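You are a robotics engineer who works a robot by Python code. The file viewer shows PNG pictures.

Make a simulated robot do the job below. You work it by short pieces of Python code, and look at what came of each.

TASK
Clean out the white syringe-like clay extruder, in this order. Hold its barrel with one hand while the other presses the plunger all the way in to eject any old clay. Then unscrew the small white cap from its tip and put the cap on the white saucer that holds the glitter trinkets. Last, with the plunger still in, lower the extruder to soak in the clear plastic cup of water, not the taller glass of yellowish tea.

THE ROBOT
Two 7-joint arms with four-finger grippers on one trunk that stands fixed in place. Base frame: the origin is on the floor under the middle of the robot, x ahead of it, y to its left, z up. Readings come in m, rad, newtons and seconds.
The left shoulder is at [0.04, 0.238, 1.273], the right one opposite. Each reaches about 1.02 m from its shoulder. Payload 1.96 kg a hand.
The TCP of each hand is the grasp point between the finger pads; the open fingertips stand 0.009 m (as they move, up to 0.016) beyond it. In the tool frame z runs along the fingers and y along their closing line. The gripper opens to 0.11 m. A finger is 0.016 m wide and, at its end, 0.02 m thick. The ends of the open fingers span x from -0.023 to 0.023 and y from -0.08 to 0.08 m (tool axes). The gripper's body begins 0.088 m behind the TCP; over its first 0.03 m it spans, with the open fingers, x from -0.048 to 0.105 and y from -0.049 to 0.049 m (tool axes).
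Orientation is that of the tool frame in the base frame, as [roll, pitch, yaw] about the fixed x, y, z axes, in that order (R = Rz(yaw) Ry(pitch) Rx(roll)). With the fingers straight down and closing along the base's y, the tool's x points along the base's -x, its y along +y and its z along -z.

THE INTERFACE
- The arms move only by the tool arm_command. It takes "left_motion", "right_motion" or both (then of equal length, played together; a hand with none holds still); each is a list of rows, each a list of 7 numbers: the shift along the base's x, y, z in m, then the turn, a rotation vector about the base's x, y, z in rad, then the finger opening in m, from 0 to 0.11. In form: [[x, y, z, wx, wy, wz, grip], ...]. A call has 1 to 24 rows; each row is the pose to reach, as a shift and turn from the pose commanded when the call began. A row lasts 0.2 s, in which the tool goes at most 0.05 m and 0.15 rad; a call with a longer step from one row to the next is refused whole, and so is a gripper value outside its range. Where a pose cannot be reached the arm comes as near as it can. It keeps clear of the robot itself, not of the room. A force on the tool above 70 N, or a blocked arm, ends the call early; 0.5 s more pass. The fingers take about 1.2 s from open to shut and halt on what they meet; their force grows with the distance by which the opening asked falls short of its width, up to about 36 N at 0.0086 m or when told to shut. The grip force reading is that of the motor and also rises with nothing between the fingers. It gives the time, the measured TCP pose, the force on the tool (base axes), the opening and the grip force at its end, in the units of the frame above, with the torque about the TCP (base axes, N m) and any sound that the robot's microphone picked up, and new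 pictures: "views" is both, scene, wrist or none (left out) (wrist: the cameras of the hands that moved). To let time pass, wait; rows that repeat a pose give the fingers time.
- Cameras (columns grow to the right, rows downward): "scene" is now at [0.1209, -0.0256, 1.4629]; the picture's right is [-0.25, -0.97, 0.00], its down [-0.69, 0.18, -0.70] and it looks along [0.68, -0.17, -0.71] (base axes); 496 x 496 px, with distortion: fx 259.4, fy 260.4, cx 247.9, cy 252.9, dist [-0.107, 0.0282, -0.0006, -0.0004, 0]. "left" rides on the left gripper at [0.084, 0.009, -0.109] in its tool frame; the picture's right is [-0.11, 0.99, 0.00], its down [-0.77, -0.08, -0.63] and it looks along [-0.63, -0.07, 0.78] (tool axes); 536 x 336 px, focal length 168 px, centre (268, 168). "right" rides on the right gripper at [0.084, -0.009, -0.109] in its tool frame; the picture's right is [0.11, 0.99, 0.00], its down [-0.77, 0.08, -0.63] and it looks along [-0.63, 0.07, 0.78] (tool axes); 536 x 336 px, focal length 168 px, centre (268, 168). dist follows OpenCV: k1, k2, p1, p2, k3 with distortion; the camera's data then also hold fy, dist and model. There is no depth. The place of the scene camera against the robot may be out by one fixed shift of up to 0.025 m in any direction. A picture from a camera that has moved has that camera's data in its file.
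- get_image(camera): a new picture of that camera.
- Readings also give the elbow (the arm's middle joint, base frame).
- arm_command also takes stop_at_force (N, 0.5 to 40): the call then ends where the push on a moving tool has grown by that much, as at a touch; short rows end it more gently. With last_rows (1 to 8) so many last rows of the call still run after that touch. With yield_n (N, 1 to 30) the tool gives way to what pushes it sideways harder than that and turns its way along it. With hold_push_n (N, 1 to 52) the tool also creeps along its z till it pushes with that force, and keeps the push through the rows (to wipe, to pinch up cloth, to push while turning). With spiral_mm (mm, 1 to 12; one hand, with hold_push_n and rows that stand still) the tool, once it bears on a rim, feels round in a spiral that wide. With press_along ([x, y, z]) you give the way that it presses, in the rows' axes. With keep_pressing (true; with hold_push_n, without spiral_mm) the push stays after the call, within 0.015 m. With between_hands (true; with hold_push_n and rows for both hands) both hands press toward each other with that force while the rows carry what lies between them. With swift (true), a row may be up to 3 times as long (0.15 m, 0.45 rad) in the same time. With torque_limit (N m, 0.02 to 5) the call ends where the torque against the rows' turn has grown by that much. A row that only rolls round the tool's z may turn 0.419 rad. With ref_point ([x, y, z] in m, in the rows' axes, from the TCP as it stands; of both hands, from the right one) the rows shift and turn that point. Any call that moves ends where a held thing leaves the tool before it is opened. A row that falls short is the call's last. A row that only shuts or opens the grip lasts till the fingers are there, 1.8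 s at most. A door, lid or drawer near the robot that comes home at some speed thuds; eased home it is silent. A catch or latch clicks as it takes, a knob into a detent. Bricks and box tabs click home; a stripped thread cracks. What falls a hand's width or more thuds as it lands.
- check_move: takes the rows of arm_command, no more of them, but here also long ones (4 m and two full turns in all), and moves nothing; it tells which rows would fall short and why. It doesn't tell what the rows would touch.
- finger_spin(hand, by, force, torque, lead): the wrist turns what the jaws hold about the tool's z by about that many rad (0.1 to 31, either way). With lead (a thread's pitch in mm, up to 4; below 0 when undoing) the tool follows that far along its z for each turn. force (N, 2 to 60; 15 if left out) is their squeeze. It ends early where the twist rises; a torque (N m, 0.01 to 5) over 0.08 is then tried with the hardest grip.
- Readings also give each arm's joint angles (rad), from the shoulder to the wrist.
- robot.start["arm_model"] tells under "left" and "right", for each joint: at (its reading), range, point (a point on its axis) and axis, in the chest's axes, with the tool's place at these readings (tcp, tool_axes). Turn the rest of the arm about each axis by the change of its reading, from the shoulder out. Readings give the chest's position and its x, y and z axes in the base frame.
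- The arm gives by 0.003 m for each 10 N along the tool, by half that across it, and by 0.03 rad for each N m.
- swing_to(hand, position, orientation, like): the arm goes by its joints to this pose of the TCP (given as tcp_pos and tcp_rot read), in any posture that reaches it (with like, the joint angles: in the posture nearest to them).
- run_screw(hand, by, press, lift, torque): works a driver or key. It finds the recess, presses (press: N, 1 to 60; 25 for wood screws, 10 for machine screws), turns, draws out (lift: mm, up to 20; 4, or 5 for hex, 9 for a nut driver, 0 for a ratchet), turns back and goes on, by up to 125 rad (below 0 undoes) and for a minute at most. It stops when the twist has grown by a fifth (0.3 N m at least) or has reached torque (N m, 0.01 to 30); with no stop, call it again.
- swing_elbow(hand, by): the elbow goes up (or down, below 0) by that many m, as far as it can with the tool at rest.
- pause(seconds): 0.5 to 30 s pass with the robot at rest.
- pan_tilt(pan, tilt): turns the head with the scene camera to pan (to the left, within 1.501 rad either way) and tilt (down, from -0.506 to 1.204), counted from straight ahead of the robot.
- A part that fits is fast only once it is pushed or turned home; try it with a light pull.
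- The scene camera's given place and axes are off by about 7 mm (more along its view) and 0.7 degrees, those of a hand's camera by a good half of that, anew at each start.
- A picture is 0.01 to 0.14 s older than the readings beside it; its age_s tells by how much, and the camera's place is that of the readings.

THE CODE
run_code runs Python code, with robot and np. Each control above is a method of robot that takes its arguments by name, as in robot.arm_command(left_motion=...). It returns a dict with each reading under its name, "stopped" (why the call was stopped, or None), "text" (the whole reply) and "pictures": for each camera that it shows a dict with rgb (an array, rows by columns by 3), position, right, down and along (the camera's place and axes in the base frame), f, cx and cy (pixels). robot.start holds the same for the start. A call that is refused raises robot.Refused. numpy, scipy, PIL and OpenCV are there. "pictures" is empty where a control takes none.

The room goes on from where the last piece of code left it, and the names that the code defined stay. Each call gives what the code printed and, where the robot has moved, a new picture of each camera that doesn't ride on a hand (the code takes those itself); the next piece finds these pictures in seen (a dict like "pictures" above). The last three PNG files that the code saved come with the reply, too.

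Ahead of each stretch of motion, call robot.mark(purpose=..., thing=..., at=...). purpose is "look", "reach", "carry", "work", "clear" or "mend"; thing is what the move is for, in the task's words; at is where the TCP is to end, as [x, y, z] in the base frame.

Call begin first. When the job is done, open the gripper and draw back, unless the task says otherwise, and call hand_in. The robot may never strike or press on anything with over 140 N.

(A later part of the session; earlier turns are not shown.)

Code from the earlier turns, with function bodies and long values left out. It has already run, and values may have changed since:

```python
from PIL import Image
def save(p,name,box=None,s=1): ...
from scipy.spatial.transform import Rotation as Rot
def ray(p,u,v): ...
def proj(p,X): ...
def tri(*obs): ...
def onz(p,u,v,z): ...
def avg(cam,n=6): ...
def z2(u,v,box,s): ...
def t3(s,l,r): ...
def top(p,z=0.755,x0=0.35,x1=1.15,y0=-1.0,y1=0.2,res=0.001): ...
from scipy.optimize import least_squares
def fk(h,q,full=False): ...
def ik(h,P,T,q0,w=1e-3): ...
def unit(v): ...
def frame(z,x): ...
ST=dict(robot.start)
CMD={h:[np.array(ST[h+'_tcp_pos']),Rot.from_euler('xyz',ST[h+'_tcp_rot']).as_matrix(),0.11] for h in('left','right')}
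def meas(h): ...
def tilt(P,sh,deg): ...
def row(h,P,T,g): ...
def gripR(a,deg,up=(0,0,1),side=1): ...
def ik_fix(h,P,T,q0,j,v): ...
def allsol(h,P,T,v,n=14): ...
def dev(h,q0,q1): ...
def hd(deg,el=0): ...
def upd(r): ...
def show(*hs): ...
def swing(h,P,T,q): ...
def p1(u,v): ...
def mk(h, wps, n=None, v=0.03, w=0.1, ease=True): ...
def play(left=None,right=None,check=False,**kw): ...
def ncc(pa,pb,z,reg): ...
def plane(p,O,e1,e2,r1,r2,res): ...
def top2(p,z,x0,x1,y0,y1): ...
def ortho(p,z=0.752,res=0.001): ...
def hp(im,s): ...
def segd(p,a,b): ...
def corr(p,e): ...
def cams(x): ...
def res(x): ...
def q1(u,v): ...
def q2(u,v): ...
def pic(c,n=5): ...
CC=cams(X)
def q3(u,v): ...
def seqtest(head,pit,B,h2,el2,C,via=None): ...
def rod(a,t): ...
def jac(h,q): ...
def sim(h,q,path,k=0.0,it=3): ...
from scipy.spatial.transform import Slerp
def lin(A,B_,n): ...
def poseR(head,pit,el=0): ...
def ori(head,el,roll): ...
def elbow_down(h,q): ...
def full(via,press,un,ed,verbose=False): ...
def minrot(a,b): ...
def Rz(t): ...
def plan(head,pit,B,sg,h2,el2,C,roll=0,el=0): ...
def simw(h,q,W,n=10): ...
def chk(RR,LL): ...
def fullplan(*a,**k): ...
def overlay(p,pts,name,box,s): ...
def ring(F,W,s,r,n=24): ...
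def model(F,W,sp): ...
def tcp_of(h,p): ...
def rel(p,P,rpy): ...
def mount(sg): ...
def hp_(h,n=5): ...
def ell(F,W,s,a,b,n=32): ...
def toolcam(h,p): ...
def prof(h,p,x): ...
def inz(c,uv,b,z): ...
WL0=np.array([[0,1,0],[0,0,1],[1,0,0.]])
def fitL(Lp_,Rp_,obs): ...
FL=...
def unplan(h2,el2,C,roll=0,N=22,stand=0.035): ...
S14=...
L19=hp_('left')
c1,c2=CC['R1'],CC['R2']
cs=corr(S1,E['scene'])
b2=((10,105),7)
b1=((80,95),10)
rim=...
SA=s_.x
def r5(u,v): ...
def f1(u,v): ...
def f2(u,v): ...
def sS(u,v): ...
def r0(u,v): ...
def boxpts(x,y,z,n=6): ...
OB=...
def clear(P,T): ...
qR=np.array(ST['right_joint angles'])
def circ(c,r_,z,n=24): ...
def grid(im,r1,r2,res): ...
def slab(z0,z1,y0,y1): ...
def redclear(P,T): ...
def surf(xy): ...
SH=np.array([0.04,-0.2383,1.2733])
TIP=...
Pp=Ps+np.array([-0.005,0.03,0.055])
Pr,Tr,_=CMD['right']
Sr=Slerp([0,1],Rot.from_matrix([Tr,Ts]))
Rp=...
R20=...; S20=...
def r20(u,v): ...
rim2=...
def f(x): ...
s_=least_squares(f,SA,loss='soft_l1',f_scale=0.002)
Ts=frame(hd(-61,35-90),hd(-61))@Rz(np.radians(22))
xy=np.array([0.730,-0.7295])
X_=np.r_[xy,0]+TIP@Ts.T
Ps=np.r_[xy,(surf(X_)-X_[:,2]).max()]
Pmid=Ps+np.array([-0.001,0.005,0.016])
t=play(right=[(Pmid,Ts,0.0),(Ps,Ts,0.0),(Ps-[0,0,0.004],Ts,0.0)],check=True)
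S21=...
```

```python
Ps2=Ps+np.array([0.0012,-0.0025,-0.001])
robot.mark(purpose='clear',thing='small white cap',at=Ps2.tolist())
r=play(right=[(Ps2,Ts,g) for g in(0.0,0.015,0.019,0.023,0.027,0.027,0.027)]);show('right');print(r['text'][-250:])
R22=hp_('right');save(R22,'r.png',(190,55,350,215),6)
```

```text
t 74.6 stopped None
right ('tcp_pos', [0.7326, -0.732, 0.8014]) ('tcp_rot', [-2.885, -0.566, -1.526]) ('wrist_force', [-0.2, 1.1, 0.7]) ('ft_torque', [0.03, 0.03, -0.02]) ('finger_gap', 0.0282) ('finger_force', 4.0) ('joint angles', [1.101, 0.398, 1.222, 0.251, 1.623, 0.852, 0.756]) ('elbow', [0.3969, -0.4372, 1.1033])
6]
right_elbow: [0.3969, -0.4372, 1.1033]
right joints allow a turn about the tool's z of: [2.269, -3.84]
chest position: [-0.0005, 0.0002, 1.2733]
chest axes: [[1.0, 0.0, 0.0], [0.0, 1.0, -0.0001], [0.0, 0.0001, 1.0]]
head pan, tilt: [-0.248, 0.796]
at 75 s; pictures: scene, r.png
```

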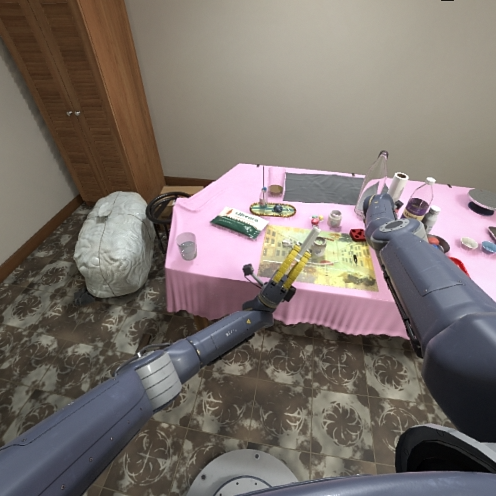

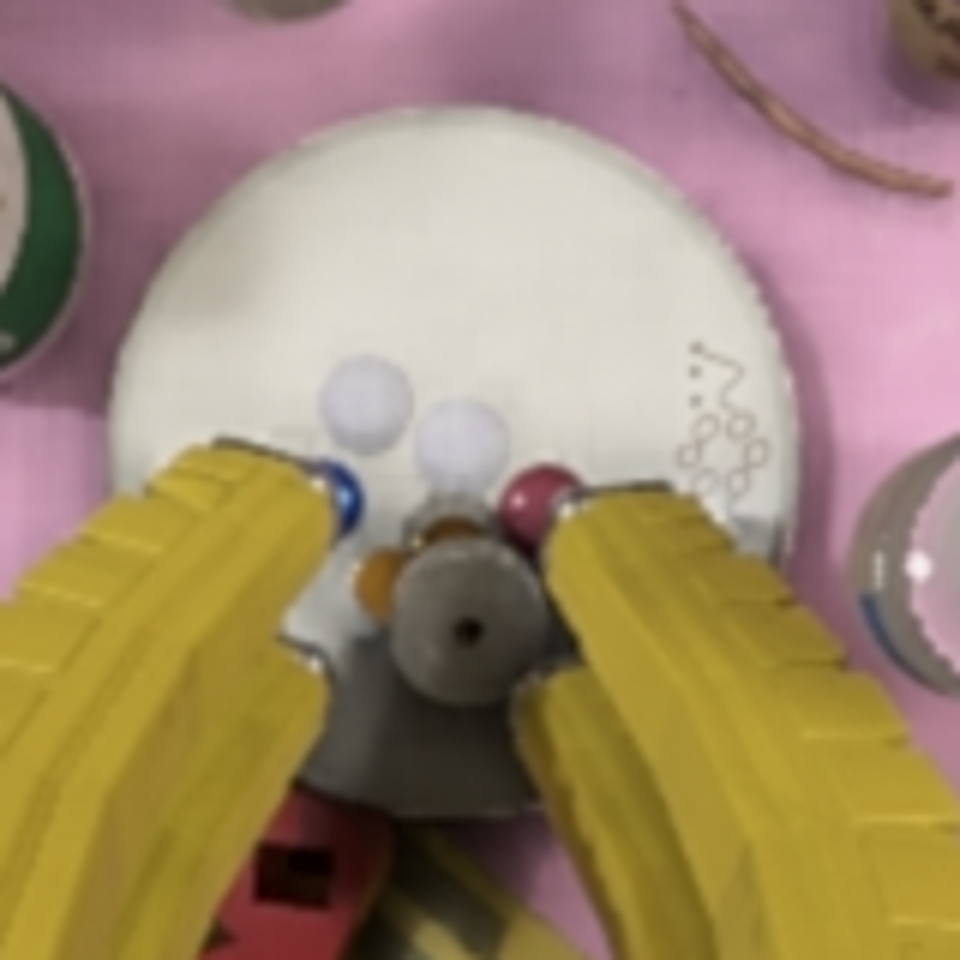

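```python
Prest=np.array([0.66,-0.58,0.96])
Rp=mk('right',[(Ps2+np.array([-0.003,0.02,0.035]),Ts,0.027),(Ps2+np.array([-0.015,0.06,0.09]),Ts,0.03),(Prest,Ts,0.07)],n=10)
print([round(min(clear(P,T).values()),3) for P,T,g in Rp],play(right=Rp,check=True))
robot.mark(purpose='clear',thing='small white cap',at=Prest.tolist())
r=play(right=Rp);show('right')
R23=hp_('right');save(R23,'r.png',s=2);S23=pic('scene',8)
sb=((168,222),20);lb=((268,125),18);l0=CC['L0']
rimc=[(S23,z2(*u,*sb)) for u in((165,335),(230,240),(380,202),(500,235),(555,320),(245,492))]+[(l0,z2(*u,*lb)) for u in((185,700),(270,815),(430,860),(600,810),(735,665),(660,470),(480,400),(215,540))]
basec=[(S23,z2(*u,*sb)) for u in((300,730),(410,778),(530,740),(580,660))]+[(l0,z2(*u,*lb)) for u in((390,145),(250,210),(540,205),(400,525))]
wat=[(S23,z2(*u,*sb)) for u in((255,450),(420,378),(540,420),(370,635))]+[(l0,z2(*u,*lb)) for u in((400,658),(215,555),(650,480),(420,245))]
def f(x): return [np.linalg.norm(onz(c,*u,x[2])[:2]-x[:2])-x[3] for c,u in rimc]+[np.linalg.norm(onz(c,*u,0.760)[:2]-x[:2])-x[4] for c,u in basec]+[np.linalg.norm(onz(c,*u,x[5])[:2]-x[:2])-x[6] for c,u in wat]
s_=least_squares(f,[0.835,0.02,0.847,0.035,0.025,0.80,0.03],loss='soft_l1',f_scale=0.002);CU=s_.x;print(CU,s_.fun)
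```

```text
[np.float64(0.015), np.float64(0.022), np.float64(0.033), np.float64(0.047), np.float64(0.064), np.float64(0.086), np.float64(0.107), np.float64(0.127), np.float64(0.14), np.float64(0.14)] every row is in reach
t 77.1 stopped None
right ('tcp_pos', [0.6571, -0.5806, 0.9612]) ('tcp_rot', [-2.876, -0.561, -1.525]) ('wrist_force', [-0.1, -0.3, 0.4]) ('ft_torque', [0.02, 0.0, -0.01]) ('finger_gap', 0.0705) ('finger_force', 2.4) ('joint angles', [1.203, -0.267, 1.353, 1.553, 1.693, 1.26, -0.154]) ('elbow', [0.4467, -0.1517, 1.1216])
[0.8407 0.0131 0.8384 0.0377 0.0332 0.7961 0.0341] [-0.0031  0.0012  0.0004 -0.0011 -0.0008  0.0039 -0.0008  0.0002  0.0008 -0.0001  0.0013 -0.0008  0.0006 -0.001  -0.0033  0.0021  0.0022 -0.0015
  0.0008 -0.0001 -0.0022  0.001  -0.0015  0.0017  0.0004 -0.0008 -0.0001 -0.0013 -0.0003  0.0031]
at 77 s; pictures: scene, r.png
```

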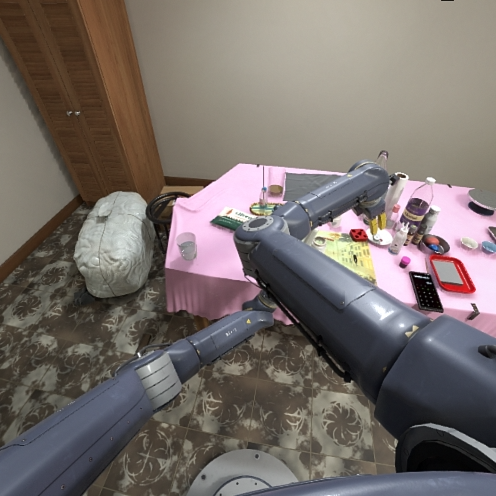

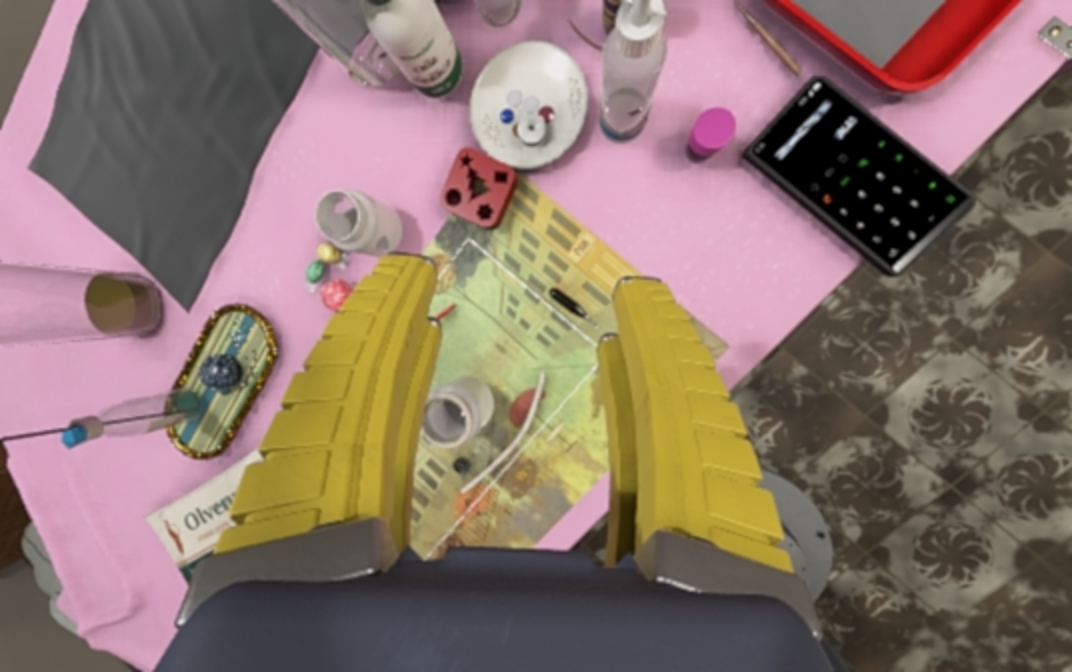

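```python
L23=hp_('left');save(L23,'l.png',s=2);save(R23,'r.png',(225,10,305,90),10);show('left')
qL=np.array(ST['left_joint angles']);PL0,TL0,_=CMD['left']
Pc=np.array([0.837,0.014,0.857]);rp=jac('right',np.array(ST['right_joint angles']))[3]
def cupplan(dg,via,vd,roll=0,n=22):
    Tc0=tilt(Pc,(0.04,.238),dg);Tm_=minrot(TL0[:,2],vd)@TL0;Tc=minrot(Tm_[:,2],Tc0[:,2])@Tm_@Rz(roll)
    Ph=Pc+np.array([-0.014,0.004,0.075])
    return mk('left',[(np.array(via),Tm_,0.0),(Ph,Tc,0.0)],n=n),Tc
for dg in(15,17):
  for via,vd in(([0.66,-0.19,0.97],hd(-50,-8)),([0.68,-0.17,0.98],hd(-50,-10)),([0.66,-0.19,0.97],hd(-57,-8))):
    Lp,Tc=cupplan(dg,via,vd)
    tp=np.array([P+T[:,2]*0.069 for P,T,g in Lp])
    print(dg,via,play(left=Lp+[(Pc,Tc,0)],check=True),Tc[:,0],min(segd(p,rp[4],rp[5]) for p in tp).round(3),tp[:,2].min().round(3))
    print(sim('left',qL,Lp+[(Pc,Tc,0)])[[4,6,7,8,9,10,12,16,22]].round(2))
print([round(segd(p,rp[4],rp[5]),3) for p in tp[:8]])
```

```text
t 77.1 stopped None
left ('tcp_pos', [0.5273, -0.2812, 1.0053]) ('tcp_rot', [0.525, -0.322, 0.816]) ('wrist_force', [-1.1, -0.1, -0.5]) ('ft_torque', [-0.01, -0.01, 0.01]) ('finger_gap', 0.0101) ('finger_force', 30.8) ('joint angles', [0.682, -0.218, -1.333, 0.798, 0.082, 1.529, -2.41]) ('elbow', [0.3166, 0.1118, 0.9465])
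15 [0.66, -0.19, 0.97] left hand would fall short: row 23 (row 23: the arm is stretched; short by 0.009 m and 0.0 rad; no clear posture reaches the last pose from here; it does with the tool turned by [-0.192, -0.489, -0.017] rad about the base axes) [0.8907 0.4081 0.2002] 0.076 0.865
[[ 0.64  0.   -1.24  1.24  0.49  0.74 -2.3 ]
 [ 0.59  0.05 -1.1   1.41  0.71  0.31 -2.33]
 [ 0.53  0.04 -0.96  1.47  0.81  0.04 -2.35]
 [ 0.47 -0.01 -0.78  1.53  0.84 -0.26 -2.33]
 [ 0.43 -0.07 -0.65  1.56  0.79 -0.54 -2.24]
 [ 0.45 -0.11 -0.57  1.58  0.75 -0.76 -2.12]
 [ 0.55 -0.12 -0.51  1.56  0.76 -1.15 -1.91]
 [ 0.82 -0.11 -0.46  1.29  0.9  -1.69 -1.7 ]
 [ 1.18 -0.19 -0.54  0.34  0.82 -1.46 -1.94]]
15 [0.68, -0.17, 0.98] left hand would fall short: row 23 (row 23: the arm is stretched; short by 0.008 m and 0.0 rad; no clear posture reaches the last pose from here; it does with the tool turned by [-0.192, -0.489, -0.017] rad about the base axes) [0.8941 0.3998 0.2017] 0.075 0.865
[[ 0.66  0.02 -1.24  1.25  0.5   0.74 -2.29]
 [ 0.62  0.08 -1.11  1.41  0.72  0.31 -2.29]
 [ 0.58  0.07 -0.98  1.47  0.82  0.04 -2.31]
 [ 0.52  0.03 -0.81  1.53  0.86 -0.26 -2.29]
 [ 0.49 -0.02 -0.68  1.56  0.82 -0.53 -2.19]
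 [ 0.51 -0.05 -0.61  1.58  0.78 -0.75 -2.07]
 [ 0.62 -0.04 -0.56  1.54  0.82 -1.12 -1.87]
 [ 0.87 -0.04 -0.56  1.26  0.98 -1.65 -1.66]
 [ 1.18 -0.17 -0.65  0.37  0.92 -1.47 -1.92]]
15 [0.66, -0.19, 0.97] left hand would fall short: row 23 (row 23: the arm is stretched; short by 0.009 m and 0.0 rad; no clear posture reaches the last pose from here; it does with the tool turned by [0.122, -0.506, 0.07] rad about the base axes) [0.9398 0.2585 0.2237] 0.076 0.865
[[ 0.68  0.02 -1.28  1.23  0.46  0.76 -2.26]
 [ 0.68  0.1  -1.19  1.38  0.66  0.36 -2.23]
 [ 0.66  0.12 -1.12  1.45  0.76  0.12 -2.22]
 [ 0.64  0.12 -1.02  1.5   0.83 -0.13 -2.19]
 [ 0.63  0.11 -0.92  1.53  0.85 -0.38 -2.12]
 [ 0.65  0.1  -0.87  1.54  0.86 -0.59 -2.02]
 [ 0.76  0.11 -0.85  1.51  0.93 -0.95 -1.83]
 [ 1.01  0.11 -0.92  1.25  1.2  -1.44 -1.67]
 [ 1.2  -0.11 -1.    0.44  1.22 -1.44 -1.99]]
17 [0.66, -0.19, 0.97] every row is in reach [0.8781 0.4231 0.2235] 0.076 0.866
[[ 0.64 -0.   -1.24  1.24  0.49  0.75 -2.31]
 [ 0.59  0.05 -1.1   1.4   0.71  0.32 -2.32]
 [ 0.54  0.04 -0.97  1.47  0.8   0.06 -2.35]
 [ 0.47 -0.01 -0.8   1.52  0.84 -0.24 -2.34]
 [ 0.44 -0.07 -0.65  1.56  0.8  -0.52 -2.25]
 [ 0.45 -0.11 -0.58  1.58  0.75 -0.74 -2.13]
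 [ 0.54 -0.12 -0.51  1.56  0.74 -1.13 -1.92]
 [ 0.8  -0.12 -0.45  1.31  0.87 -1.67 -1.7 ]
 [ 1.19 -0.2  -0.53  0.31  0.79 -1.39 -1.97]]
17 [0.68, -0.17, 0.98] every row is in reach [0.8817 0.4145 0.2252] 0.075 0.866
[[ 0.66  0.02 -1.24  1.24  0.49  0.75 -2.29]
 [ 0.62  0.08 -1.11  1.41  0.71  0.32 -2.29]
 [ 0.58  0.07 -0.99  1.47  0.81  0.06 -2.31]
 [ 0.52  0.03 -0.82  1.52  0.86 -0.23 -2.29]
 [ 0.49 -0.02 -0.68  1.56  0.83 -0.5  -2.21]
 [ 0.51 -0.04 -0.61  1.57  0.79 -0.73 -2.08]
 [ 0.61 -0.05 -0.56  1.55  0.8  -1.1  -1.88]
 [ 0.85 -0.04 -0.55  1.29  0.95 -1.62 -1.66]
 [ 1.19 -0.19 -0.64  0.31  0.89 -1.38 -1.96]]
17 [0.66, -0.19, 0.97] every row is in reach [0.9277 0.2771 0.2501] 0.076 0.866
[[ 0.68  0.02 -1.28  1.22  0.46  0.77 -2.26]
 [ 0.68  0.1  -1.2   1.38  0.66  0.37 -2.23]
 [ 0.66  0.12 -1.12  1.44  0.75  0.14 -2.22]
 [ 0.64  0.12 -1.02  1.49  0.82 -0.11 -2.19]
 [ 0.63  0.11 -0.93  1.52  0.85 -0.36 -2.13]
 [ 0.65  0.1  -0.87  1.54  0.86 -0.58 -2.03]
 [ 0.75  0.11 -0.85  1.52  0.91 -0.93 -1.83]
 [ 0.99  0.11 -0.9   1.27  1.16 -1.43 -1.66]
 [ 1.23 -0.16 -0.97  0.31  1.19 -1.34 -2.07]]
[np.float64(0.076), np.float64(0.083), np.float64(0.093), np.float64(0.105), np.float64(0.121), np.float64(0.138), np.float64(0.158), np.float64(0.179)]
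at 77 s; pictures: scene, l.png, r.png
```

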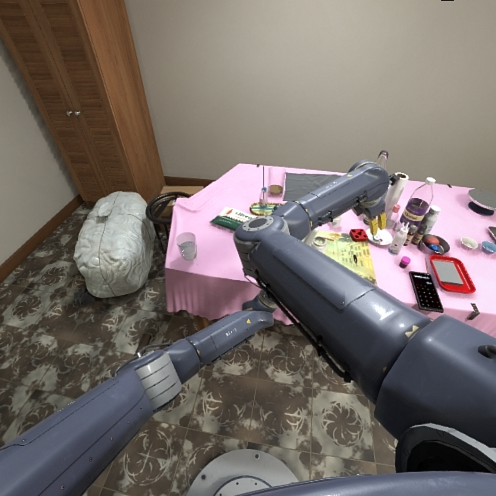

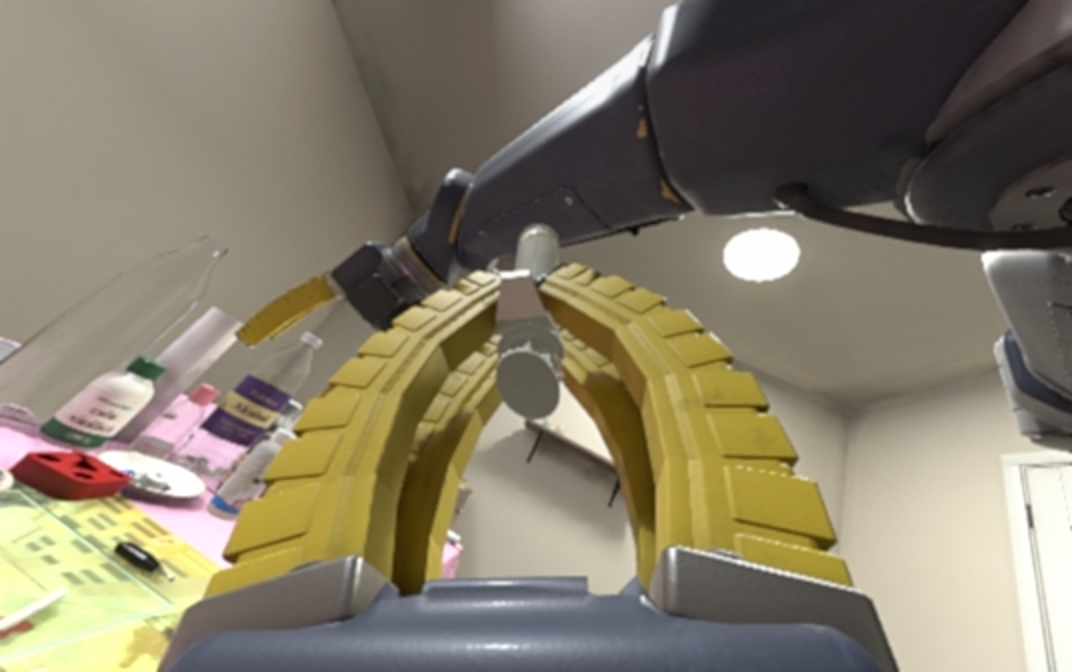

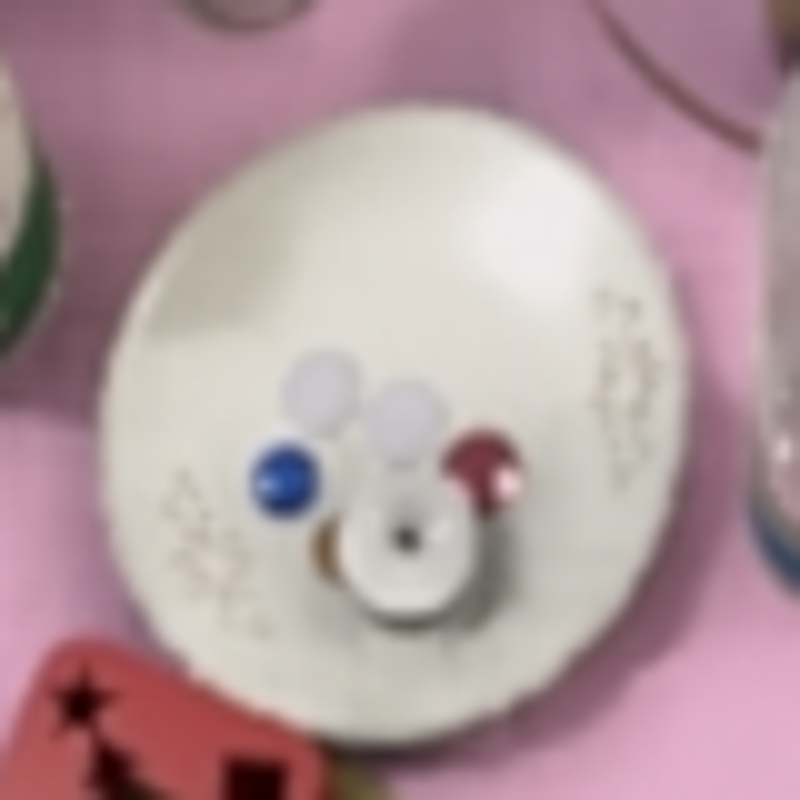

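```python
def zoom(p,box,s): return np.array(Image.fromarray(np.asarray(p['rgb']).astype(np.uint8)).crop(box).resize(((box[2]-box[0])*s,(box[3]-box[1])*s),Image.BICUBIC))
Image.fromarray(np.hstack([zoom(L19,(235,105,300,215),8),zoom(L23,(235,105,300,215),8)])).save('a.png')
S19=None
Image.fromarray(np.hstack([zoom(p,(270,215,335,290),8) for p in(S14,S20,S21)])).save('b.png')
tip=PL0+TL0[:,2]*0.069
for nm,q in(('now',ST['right_joint angles']),('pre',[1.138,0.157,1.339,0.792,1.737,1.051,0.271]),('mid',[1.34,-0.05,1.42,1.22,1.41,1.6,-0.12])):
    ps=jac('right',np.array(q))[3];print(nm,segd(tip,ps[4],ps[5]),segd(tip,ps[3],ps[4]))
for q in sim('right',[1.101,0.398,1.222,0.251,1.623,0.852,0.756],Rp):
    ps=jac('right',q)[3];print(round(segd(tip,ps[4],ps[5]),3),round(segd(tip,ps[3],ps[4]),3))
```

```text
now 0.07104788187106009 0.09919062932640842
pre 0.09223887095658302 0.08424350092868278
mid 0.1153017708055297 0.11435505351046935
0.135 0.13
0.11 0.103
0.085 0.078
0.062 0.057
0.045 0.043
0.041 0.041
0.05 0.053
0.06 0.07
0.068 0.087
0.073 0.101
at 77 s; pictures: a.png, b.png
```

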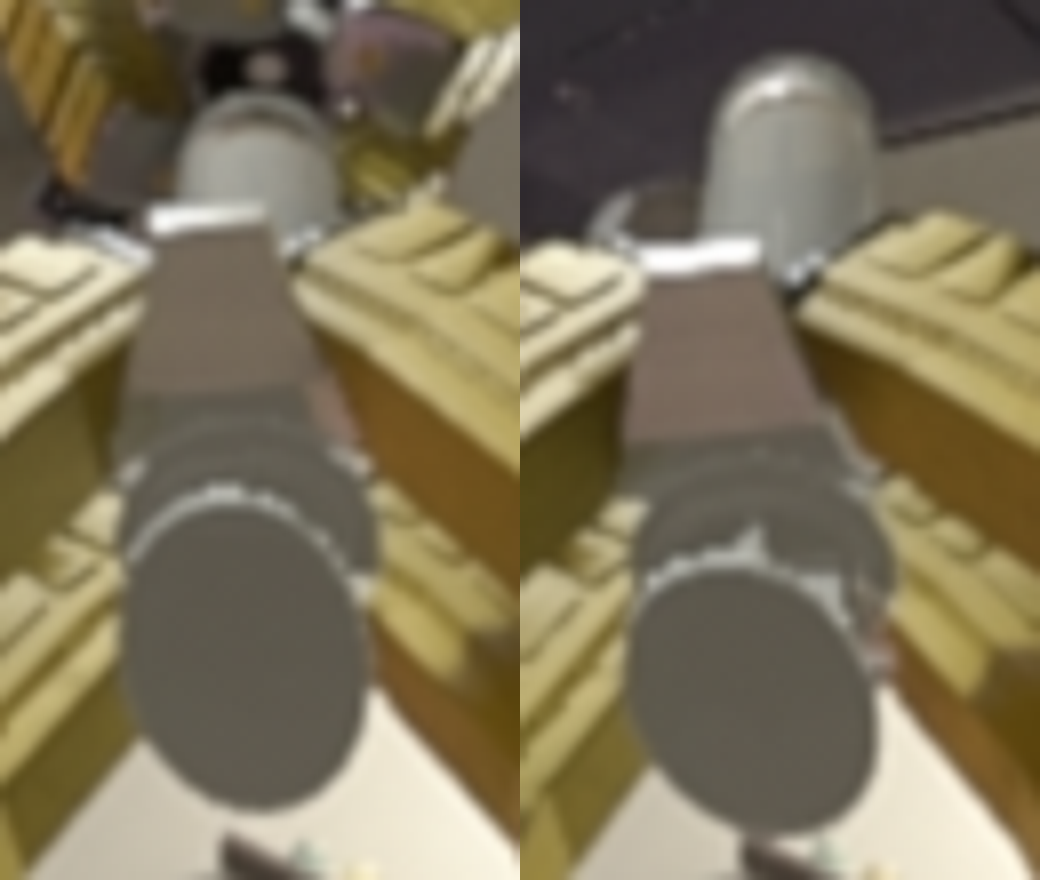

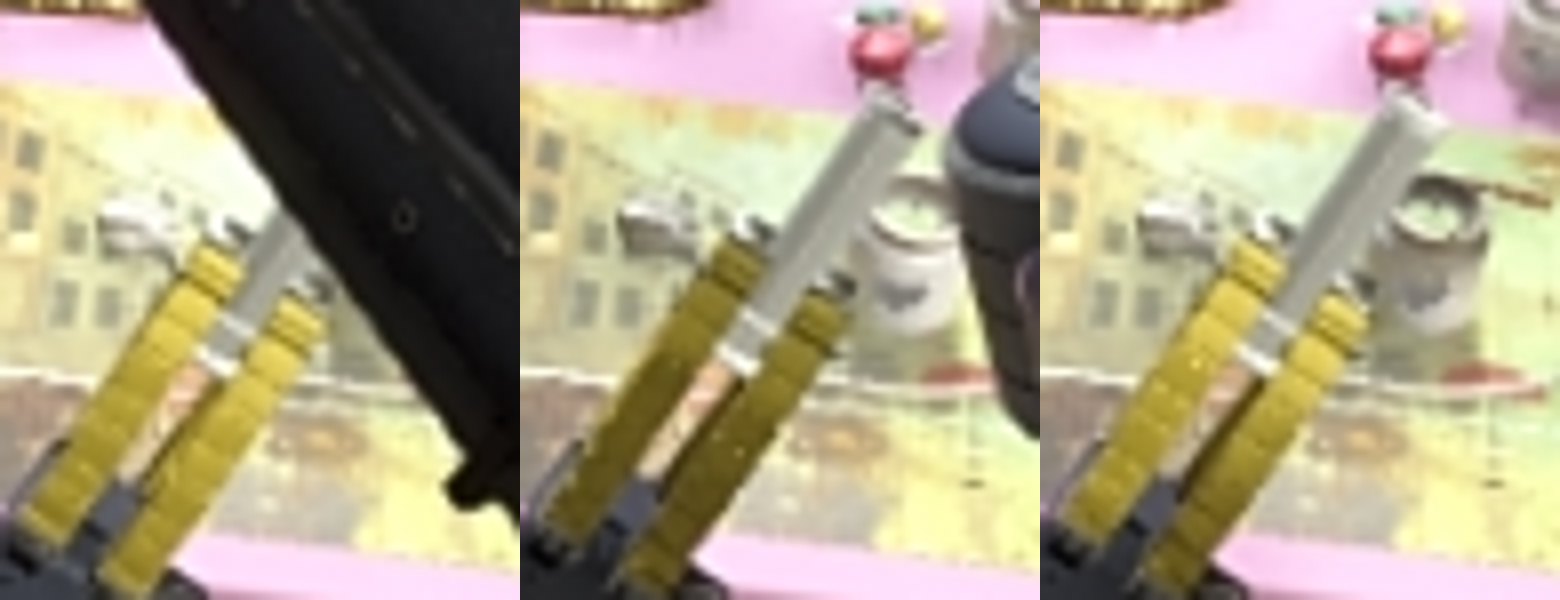

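```python
Pc=np.array([0.8345,0.013,0.857])
Lp,Tc=cupplan(17,[0.67,-0.18,0.975],hd(-52,-9),n=22)
Lp=[(P+np.array([-0.004,0,0.004])*np.clip((i-10)/11,0,1),T@Rz(-0.55*np.clip((i-11)/10,0,1)),g) for i,(P,T,g) in enumerate(Lp)];Tc=Lp[-1][1]
tp=np.array([P+T@np.array([0.008,0.002,0.069]) for P,T,g in Lp])
print([round(min(segd(p,rp[4],rp[5]),segd(p,rp[3],rp[4])),3) for p in tp[:8]],tp[-6:])
print(sim('left',qL,Lp+[(Pc,Tc,0)])[[7,8,12,16,21,22]].round(2))
t=play(left=Lp+[(Pc,Tc,0)],check=True);print(t)
if t.startswith('every'):
    robot.mark(purpose='carry',thing='clay extruder into the clear plastic cup of water',at=Pc.tolist())
    r=play(left=Lp);show('left','right')
    L24=hp_('left');save(L24,'l.png',(170,20,370,220),5);S24=pic('scene',8);save(S24,'s.png',(150,185,220,270),12)
```

```text
[np.float64(0.072), np.float64(0.08), np.float64(0.09), np.float64(0.104), np.float64(0.12), np.float64(0.139), np.float64(0.16), np.float64(0.182)] [[ 0.8042 -0.0892  0.8998]
 [ 0.8144 -0.0641  0.8917]
 [ 0.8232 -0.0404  0.8848]
 [ 0.8308 -0.0185  0.8792]
 [ 0.8372  0.0007  0.8747]
 [ 0.8421  0.0168  0.8714]]
[[ 0.59  0.08 -1.02  1.46  0.8   0.08 -2.29]
 [ 0.54  0.05 -0.87  1.52  0.85 -0.2  -2.27]
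 [ 0.62 -0.03 -0.61  1.55  0.82 -1.08 -1.83]
 [ 0.83 -0.06 -0.53  1.31  0.95 -1.65 -1.43]
 [ 1.09 -0.12 -0.49  0.8   0.93 -1.86 -1.18]
 [ 1.17 -0.18 -0.57  0.37  0.83 -1.43 -1.43]]
every row is in reach
t 81.9 stopped None
left ('tcp_pos', [0.8162, 0.0183, 0.9404]) ('tcp_rot', [2.861, -0.103, 0.939]) ('wrist_force', [-1.2, 0.2, -0.4]) ('ft_torque', [0.01, 0.03, -0.01]) ('finger_gap', 0.0099) ('finger_force', 31.0) ('joint angles', [1.1, -0.091, -0.56, 0.815, 1.002, -1.861, -1.152]) ('elbow', [0.4433, 0.1794, 1.0959])
right ('tcp_pos', [0.6574, -0.5807, 0.9615]) ('tcp_rot', [-2.877, -0.561, -1.525]) ('wrist_force', [0.1, -0.2, -0.4]) ('ft_torque', [0.0, 0.02, -0.01]) ('finger_gap', 0.0705) ('finger_force', 2.7) ('joint angles', [1.204, -0.265, 1.353, 1.55, 1.689, 1.26, -0.15]) ('elbow', [0.4463, -0.1541, 1.1252])
at 82 s; pictures: scene, l.png, s.png
```

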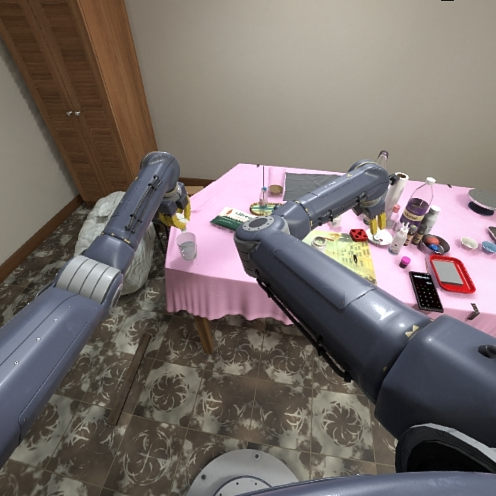

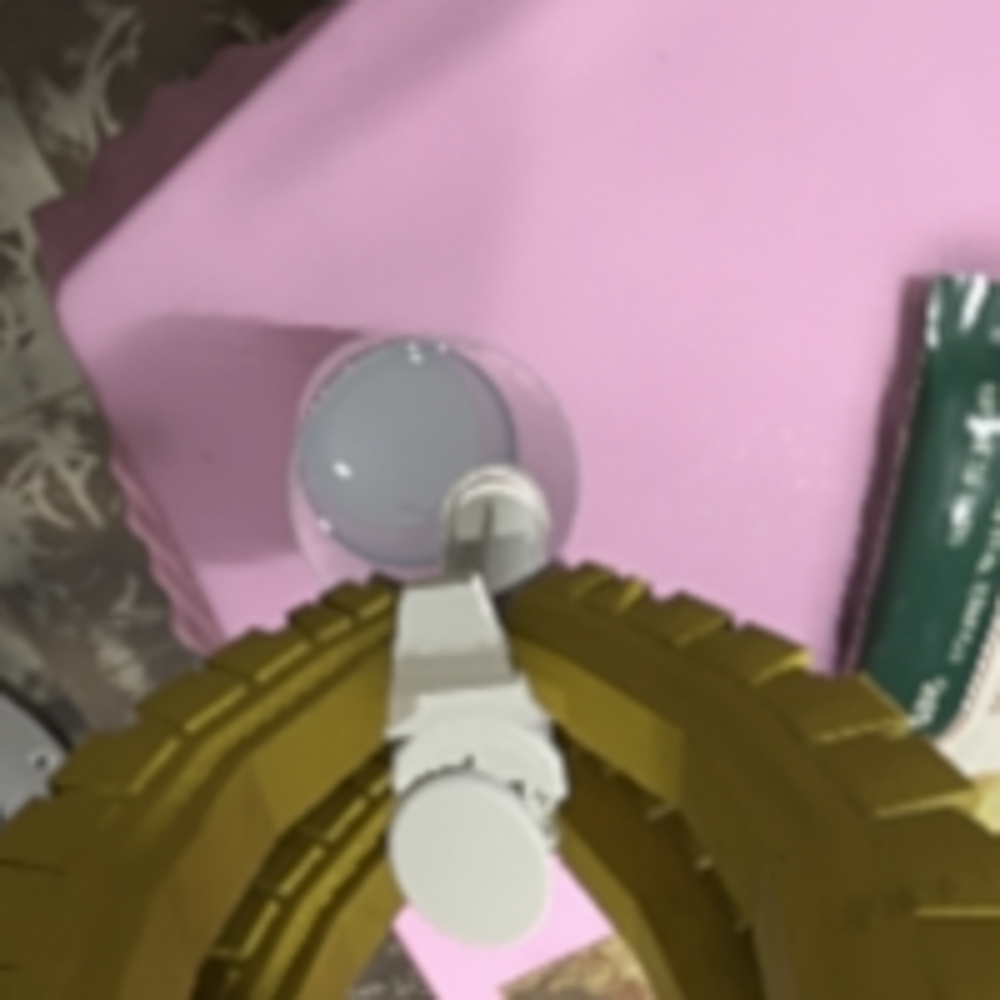

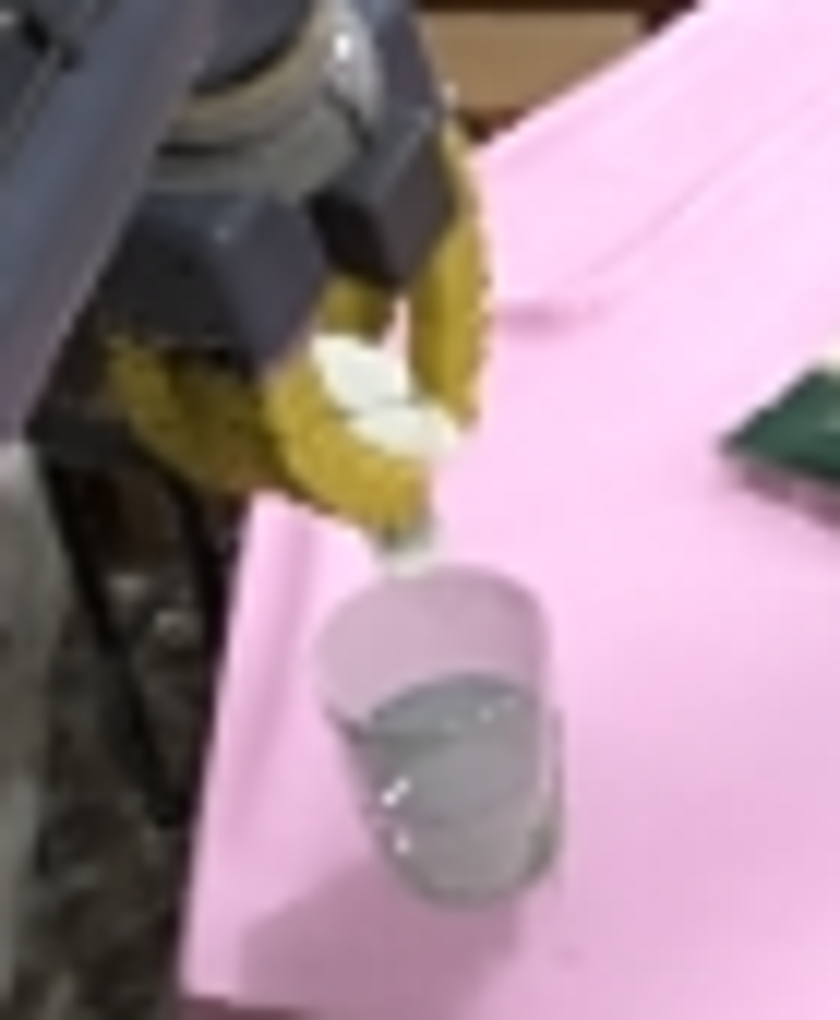

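```python
b=((170,20),5)
rimc2=rimc+[(L24,z2(*u,*b)) for u in((288,490),(305,415),(360,348),(430,332),(500,350),(560,410),(581,480),(570,540),(305,565))]*2
wat2=wat+[(L24,z2(*u,*b)) for u in((297,460),(340,370),(420,340),(490,375),(520,445),(410,570),(335,540))]
def f(x): return [np.linalg.norm(onz(c,*u,x[2])[:2]-x[:2])-x[3] for c,u in rimc2]+[np.linalg.norm(onz(c,*u,0.760)[:2]-x[:2])-x[4] for c,u in basec]+[np.linalg.norm(onz(c,*u,x[5])[:2]-x[:2])-x[6] for c,u in wat2]
s_=least_squares(f,CU,loss='soft_l1',f_scale=0.002);CU=s_.x;print(CU,s_.fun[14:23])
tc=toolcam('left',L24)
def fe(x):
    W=WL0@Rot.from_rotvec(x[3:6]).as_matrix();F=x[:3];sp=x[6]
    o=[((452,775),(sp,.0175,0),.7),((490,945),(sp,-.0175,0),1),((440,585),(.0083,.030,0),.7),((490,463),(.079,.0105,0),.7),((477,790),(0,0,0),1.2),((472,714),(0,.0125,0),1)]
    return np.r_[np.concatenate([(proj(tc,F+W@np.array(X_))-z2(*uv,*b))/sg for uv,X_,sg in o]),((F+W[:,0]*0.012)[:2]-[-0.001,-0.0007])/0.0007,(F[2]+0.011)/0.003,(sp+0.017)/0.01]
s_=least_squares(fe,np.r_[FL,0,0,0.1,-0.017]);x=s_.x;print(x,s_.fun);FL2=x[:3];WL2=WL0@Rot.from_rotvec(x[3:6]).as_matrix()
print('axis',Tc@WL2[:,0],'tip',L24['P']+L24['T']@(FL2+WL2[:,0]*.079))
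F_=L24['P']+L24['T']@FL2;W_=L24['T']@WL2
pts=[(circ(CU[:2],CU[3],CU[2],36),(255,0,0)),(ring(F_,W_,.079,.0105,16),(0,0,255)),(ring(F_,W_,0,.0125,16),(0,160,0)),(ell(F_,W_,-.017,.0175,.01,20),(255,0,255))]
overlay(L24,pts,'l.png',(215,75,315,220),7);overlay(S24,pts,'s.png',(160,200,210,270),14)
```

```text
[0.8323 0.0148 0.8462 0.0373 0.0275 0.8052 0.0329] [ 0.0007  0.001   0.0019  0.0003 -0.0011 -0.0021 -0.0015 -0.0013  0.0011]
[-0.0021 -0.0014 -0.0144 -0.0552 -0.0462  0.0981 -0.0153] [-0.6932  1.0966  0.917  -1.6944  1.2358 -1.05   -0.144   0.7326  0.4736 -1.2222 -1.4703  1.5612  0.1874 -0.3271 -1.1347  0.1716]
axis [ 0.3706 -0.025  -0.9284] tip [0.8393 0.0154 0.8782]
at 82 s; pictures: l.png, s.png
```

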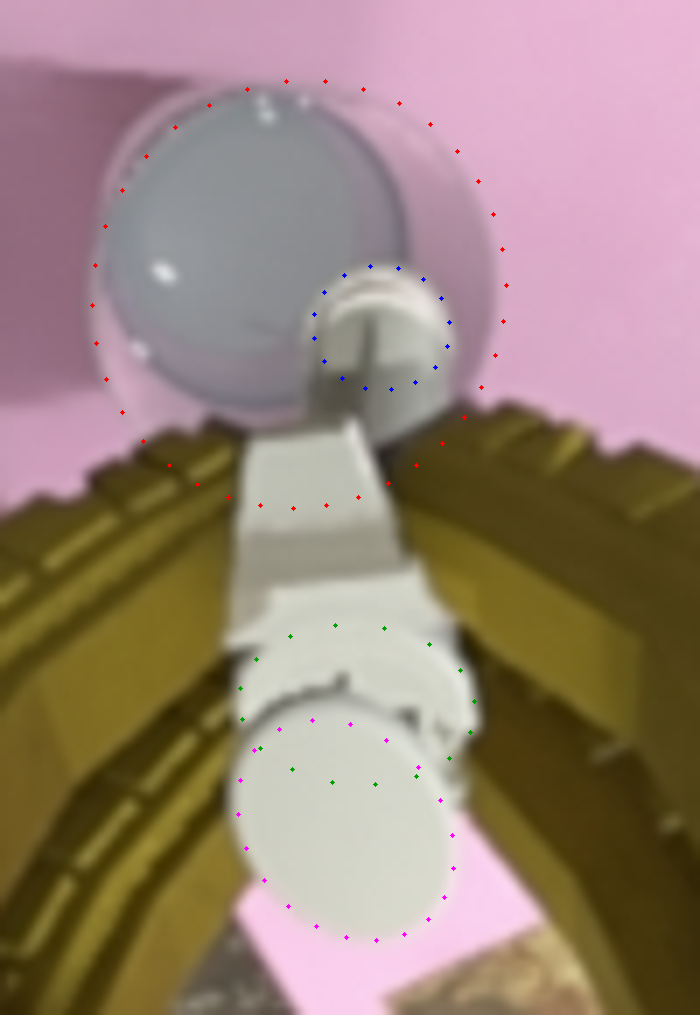

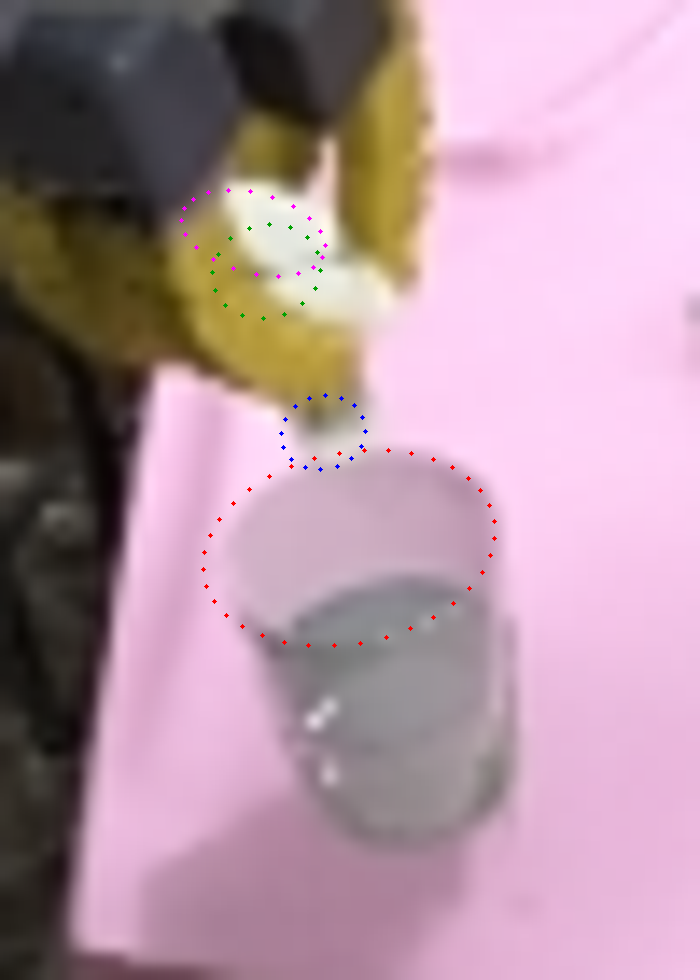

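```python
cc=np.array([0.8323,0.0160])
prof_=[(.008,.004),(.012,.011),(.018,.014),(.028,.015),(.032,.008),(.035,0),(.039,-.01),(.043,-.02)]
FP=np.array([[sx*x,sy*y,z] for sx in(1,-1) for sy in(1,-1) for x in(.008,.015,.023) for y,z in prof_])
RIM=circ(cc,0.037,0.8462,90)
def rimclear(P,T): X_=P+FP@T.T;return np.linalg.norm(X_[:,None]-RIM[None],axis=2).min()
for dg in(12,13,14,15):
    P=np.r_[cc+[-0.004,0.001],0.88];Tn=minrot(Tc[:,2],tilt(P,(0.04,.238),dg)[:,2])@Tc
    while rimclear(P,Tn)>0.0035: P[2]-=0.0005
    tip=P+Tn@(FL2+WL2[:,0]*.079);t=robot.check_move(left_motion=[row('left',P,Tn,0),row('left',P+[0.002,0,-0.002],Tn,0)])['text']
    print(dg,P,tip,tip[:2]-cc,t[:60])
    if t.startswith('every'): break
Pc=P
robot.mark(purpose='carry',thing='clay extruder into the clear plastic cup of water',at=Pc.tolist())
r=play(left=mk('left',[(Pc,Tn,0.0)],n=15),stop_at_force=2.5);show('left')
L25=hp_('left');S25=pic('scene',8);pts=[(circ(cc,CU[3],CU[2],36),(255,0,0))]
overlay(L25,pts,'l.png',(190,70,350,230),6);save(S25,'s.png',(155,200,215,270),14)
```

```text
12 [0.8283 0.017  0.871 ] [0.8461 0.0169 0.8091] [0.0138 0.0009] left hand would fall short: row 2 (row 2: the arm is stretch
13 [0.8283 0.017  0.8715] [0.8471 0.0166 0.8099] [0.0148 0.0006] every row is in reach
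t 85.4 stopped None
left ('tcp_pos', [0.8278, 0.017, 0.8734]) ('tcp_rot', [2.925, -0.078, 0.933]) ('wrist_force', [0.1, 0.2, -0.8]) ('ft_torque', [-0.02, 0.0, -0.03]) ('finger_gap', 0.0099) ('finger_force', 30.6) ('joint angles', [1.213, -0.185, -0.607, 0.325, 0.93, -1.511, -1.414]) ('elbow', [0.4532, 0.1388, 1.1488])
at 85 s; pictures: scene, l.png, s.png
```

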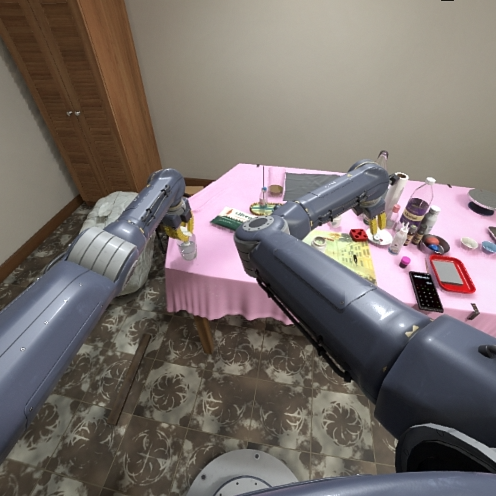

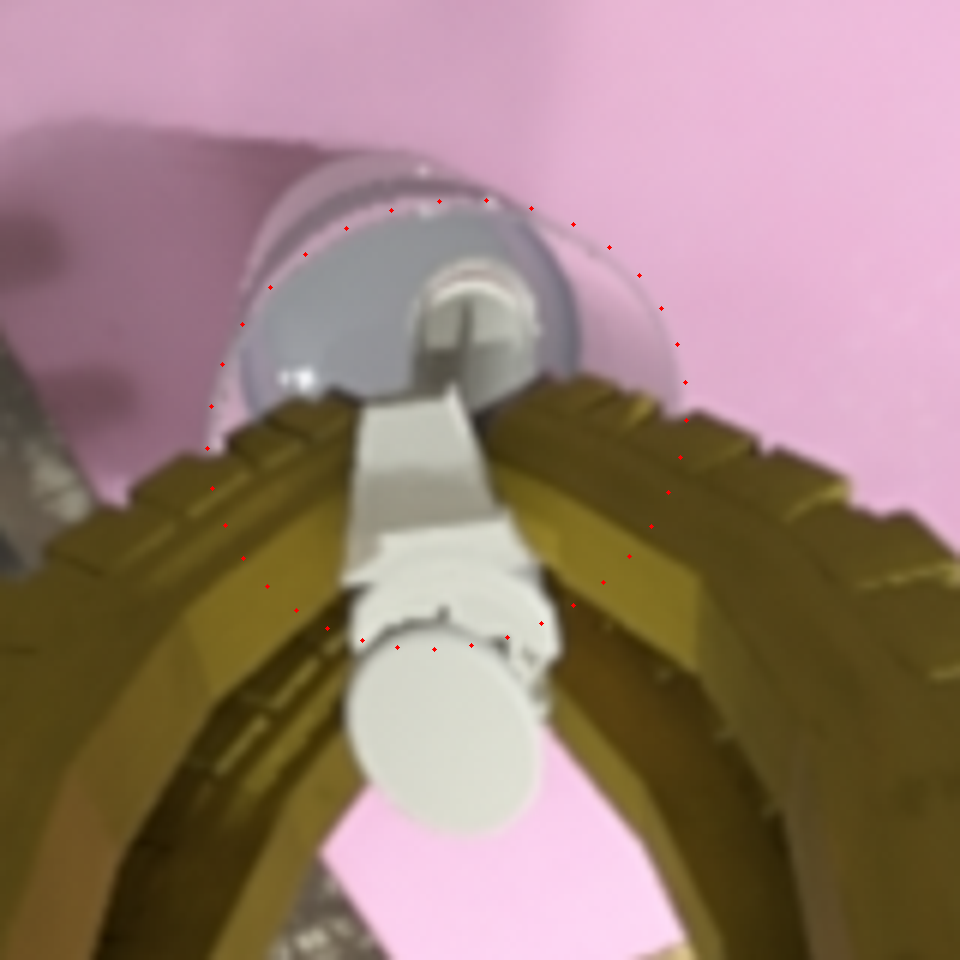

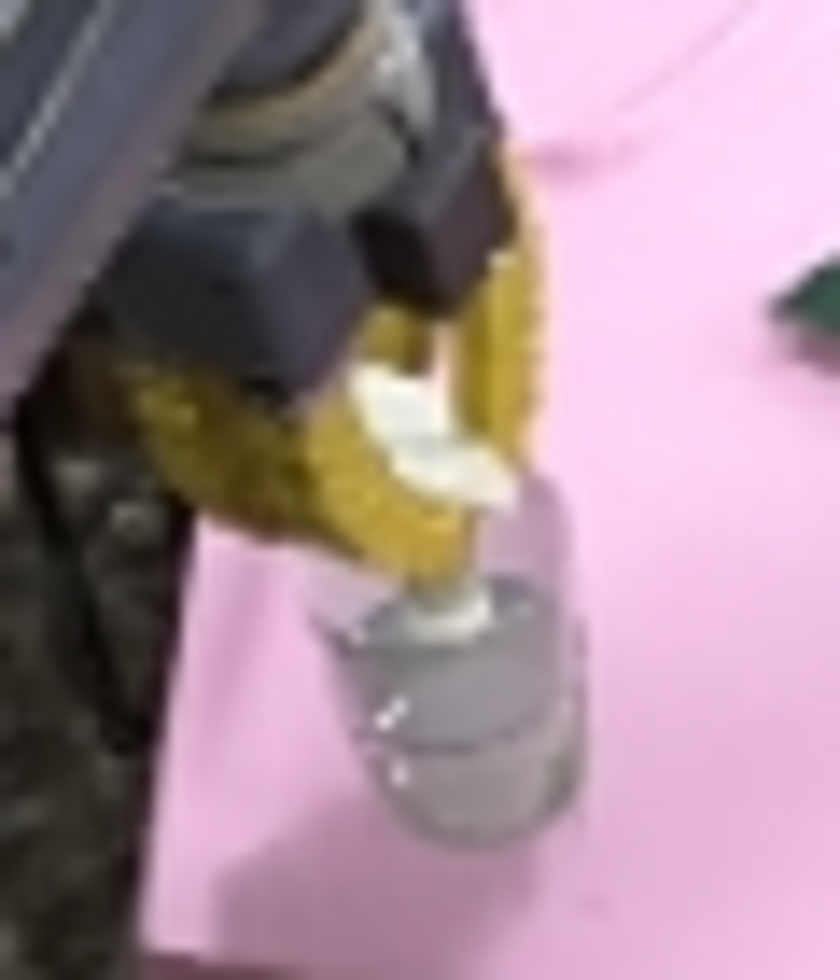

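```python
Pc2=Pc+np.array([0.0005,0,-0.003]);Tn2=minrot(Tn[:,2],tilt(Pc2,(0.04,.238),13.5)[:,2])@Tn
robot.mark(purpose='clear',thing='clay extruder in the cup of water',at=Pc2.tolist())
r=play(left=[(Pc2,Tn2,g) for g in(0.0,0.012,0.015,0.018,0.021,0.024,0.024)]);show('left');print(r['text'][-200:])
L26=hp_('left');S26=pic('scene',8)
overlay(L26,pts,'l.png',(190,70,350,230),6);save(S26,'s.png',(155,200,215,270),14)
```

```text
t 87.1 stopped None
left ('tcp_pos', [0.8289, 0.0162, 0.8694]) ('tcp_rot', [2.918, -0.081, 0.931]) ('wrist_force', [1.2, -0.1, 0.3]) ('ft_torque', [0.02, 0.0, -0.02]) ('finger_gap', 0.0256) ('finger_force', 4.2) ('joint angles', [1.211, -0.187, -0.611, 0.319, 0.923, -1.492, -1.421]) ('elbow', [0.4542, 0.138, 1.1494])
eft joints allow a turn about the tool's z of: [1.571, -4.538]
chest position: [-0.0005, 0.0001, 1.2733]
chest axes: [[1.0, 0.0, 0.0], [0.0, 1.0, 0.0], [0.0, 0.0, 1.0]]
head pan, tilt: [-0.248, 0.796]
at 87 s; pictures: scene, l.png, s.png
```

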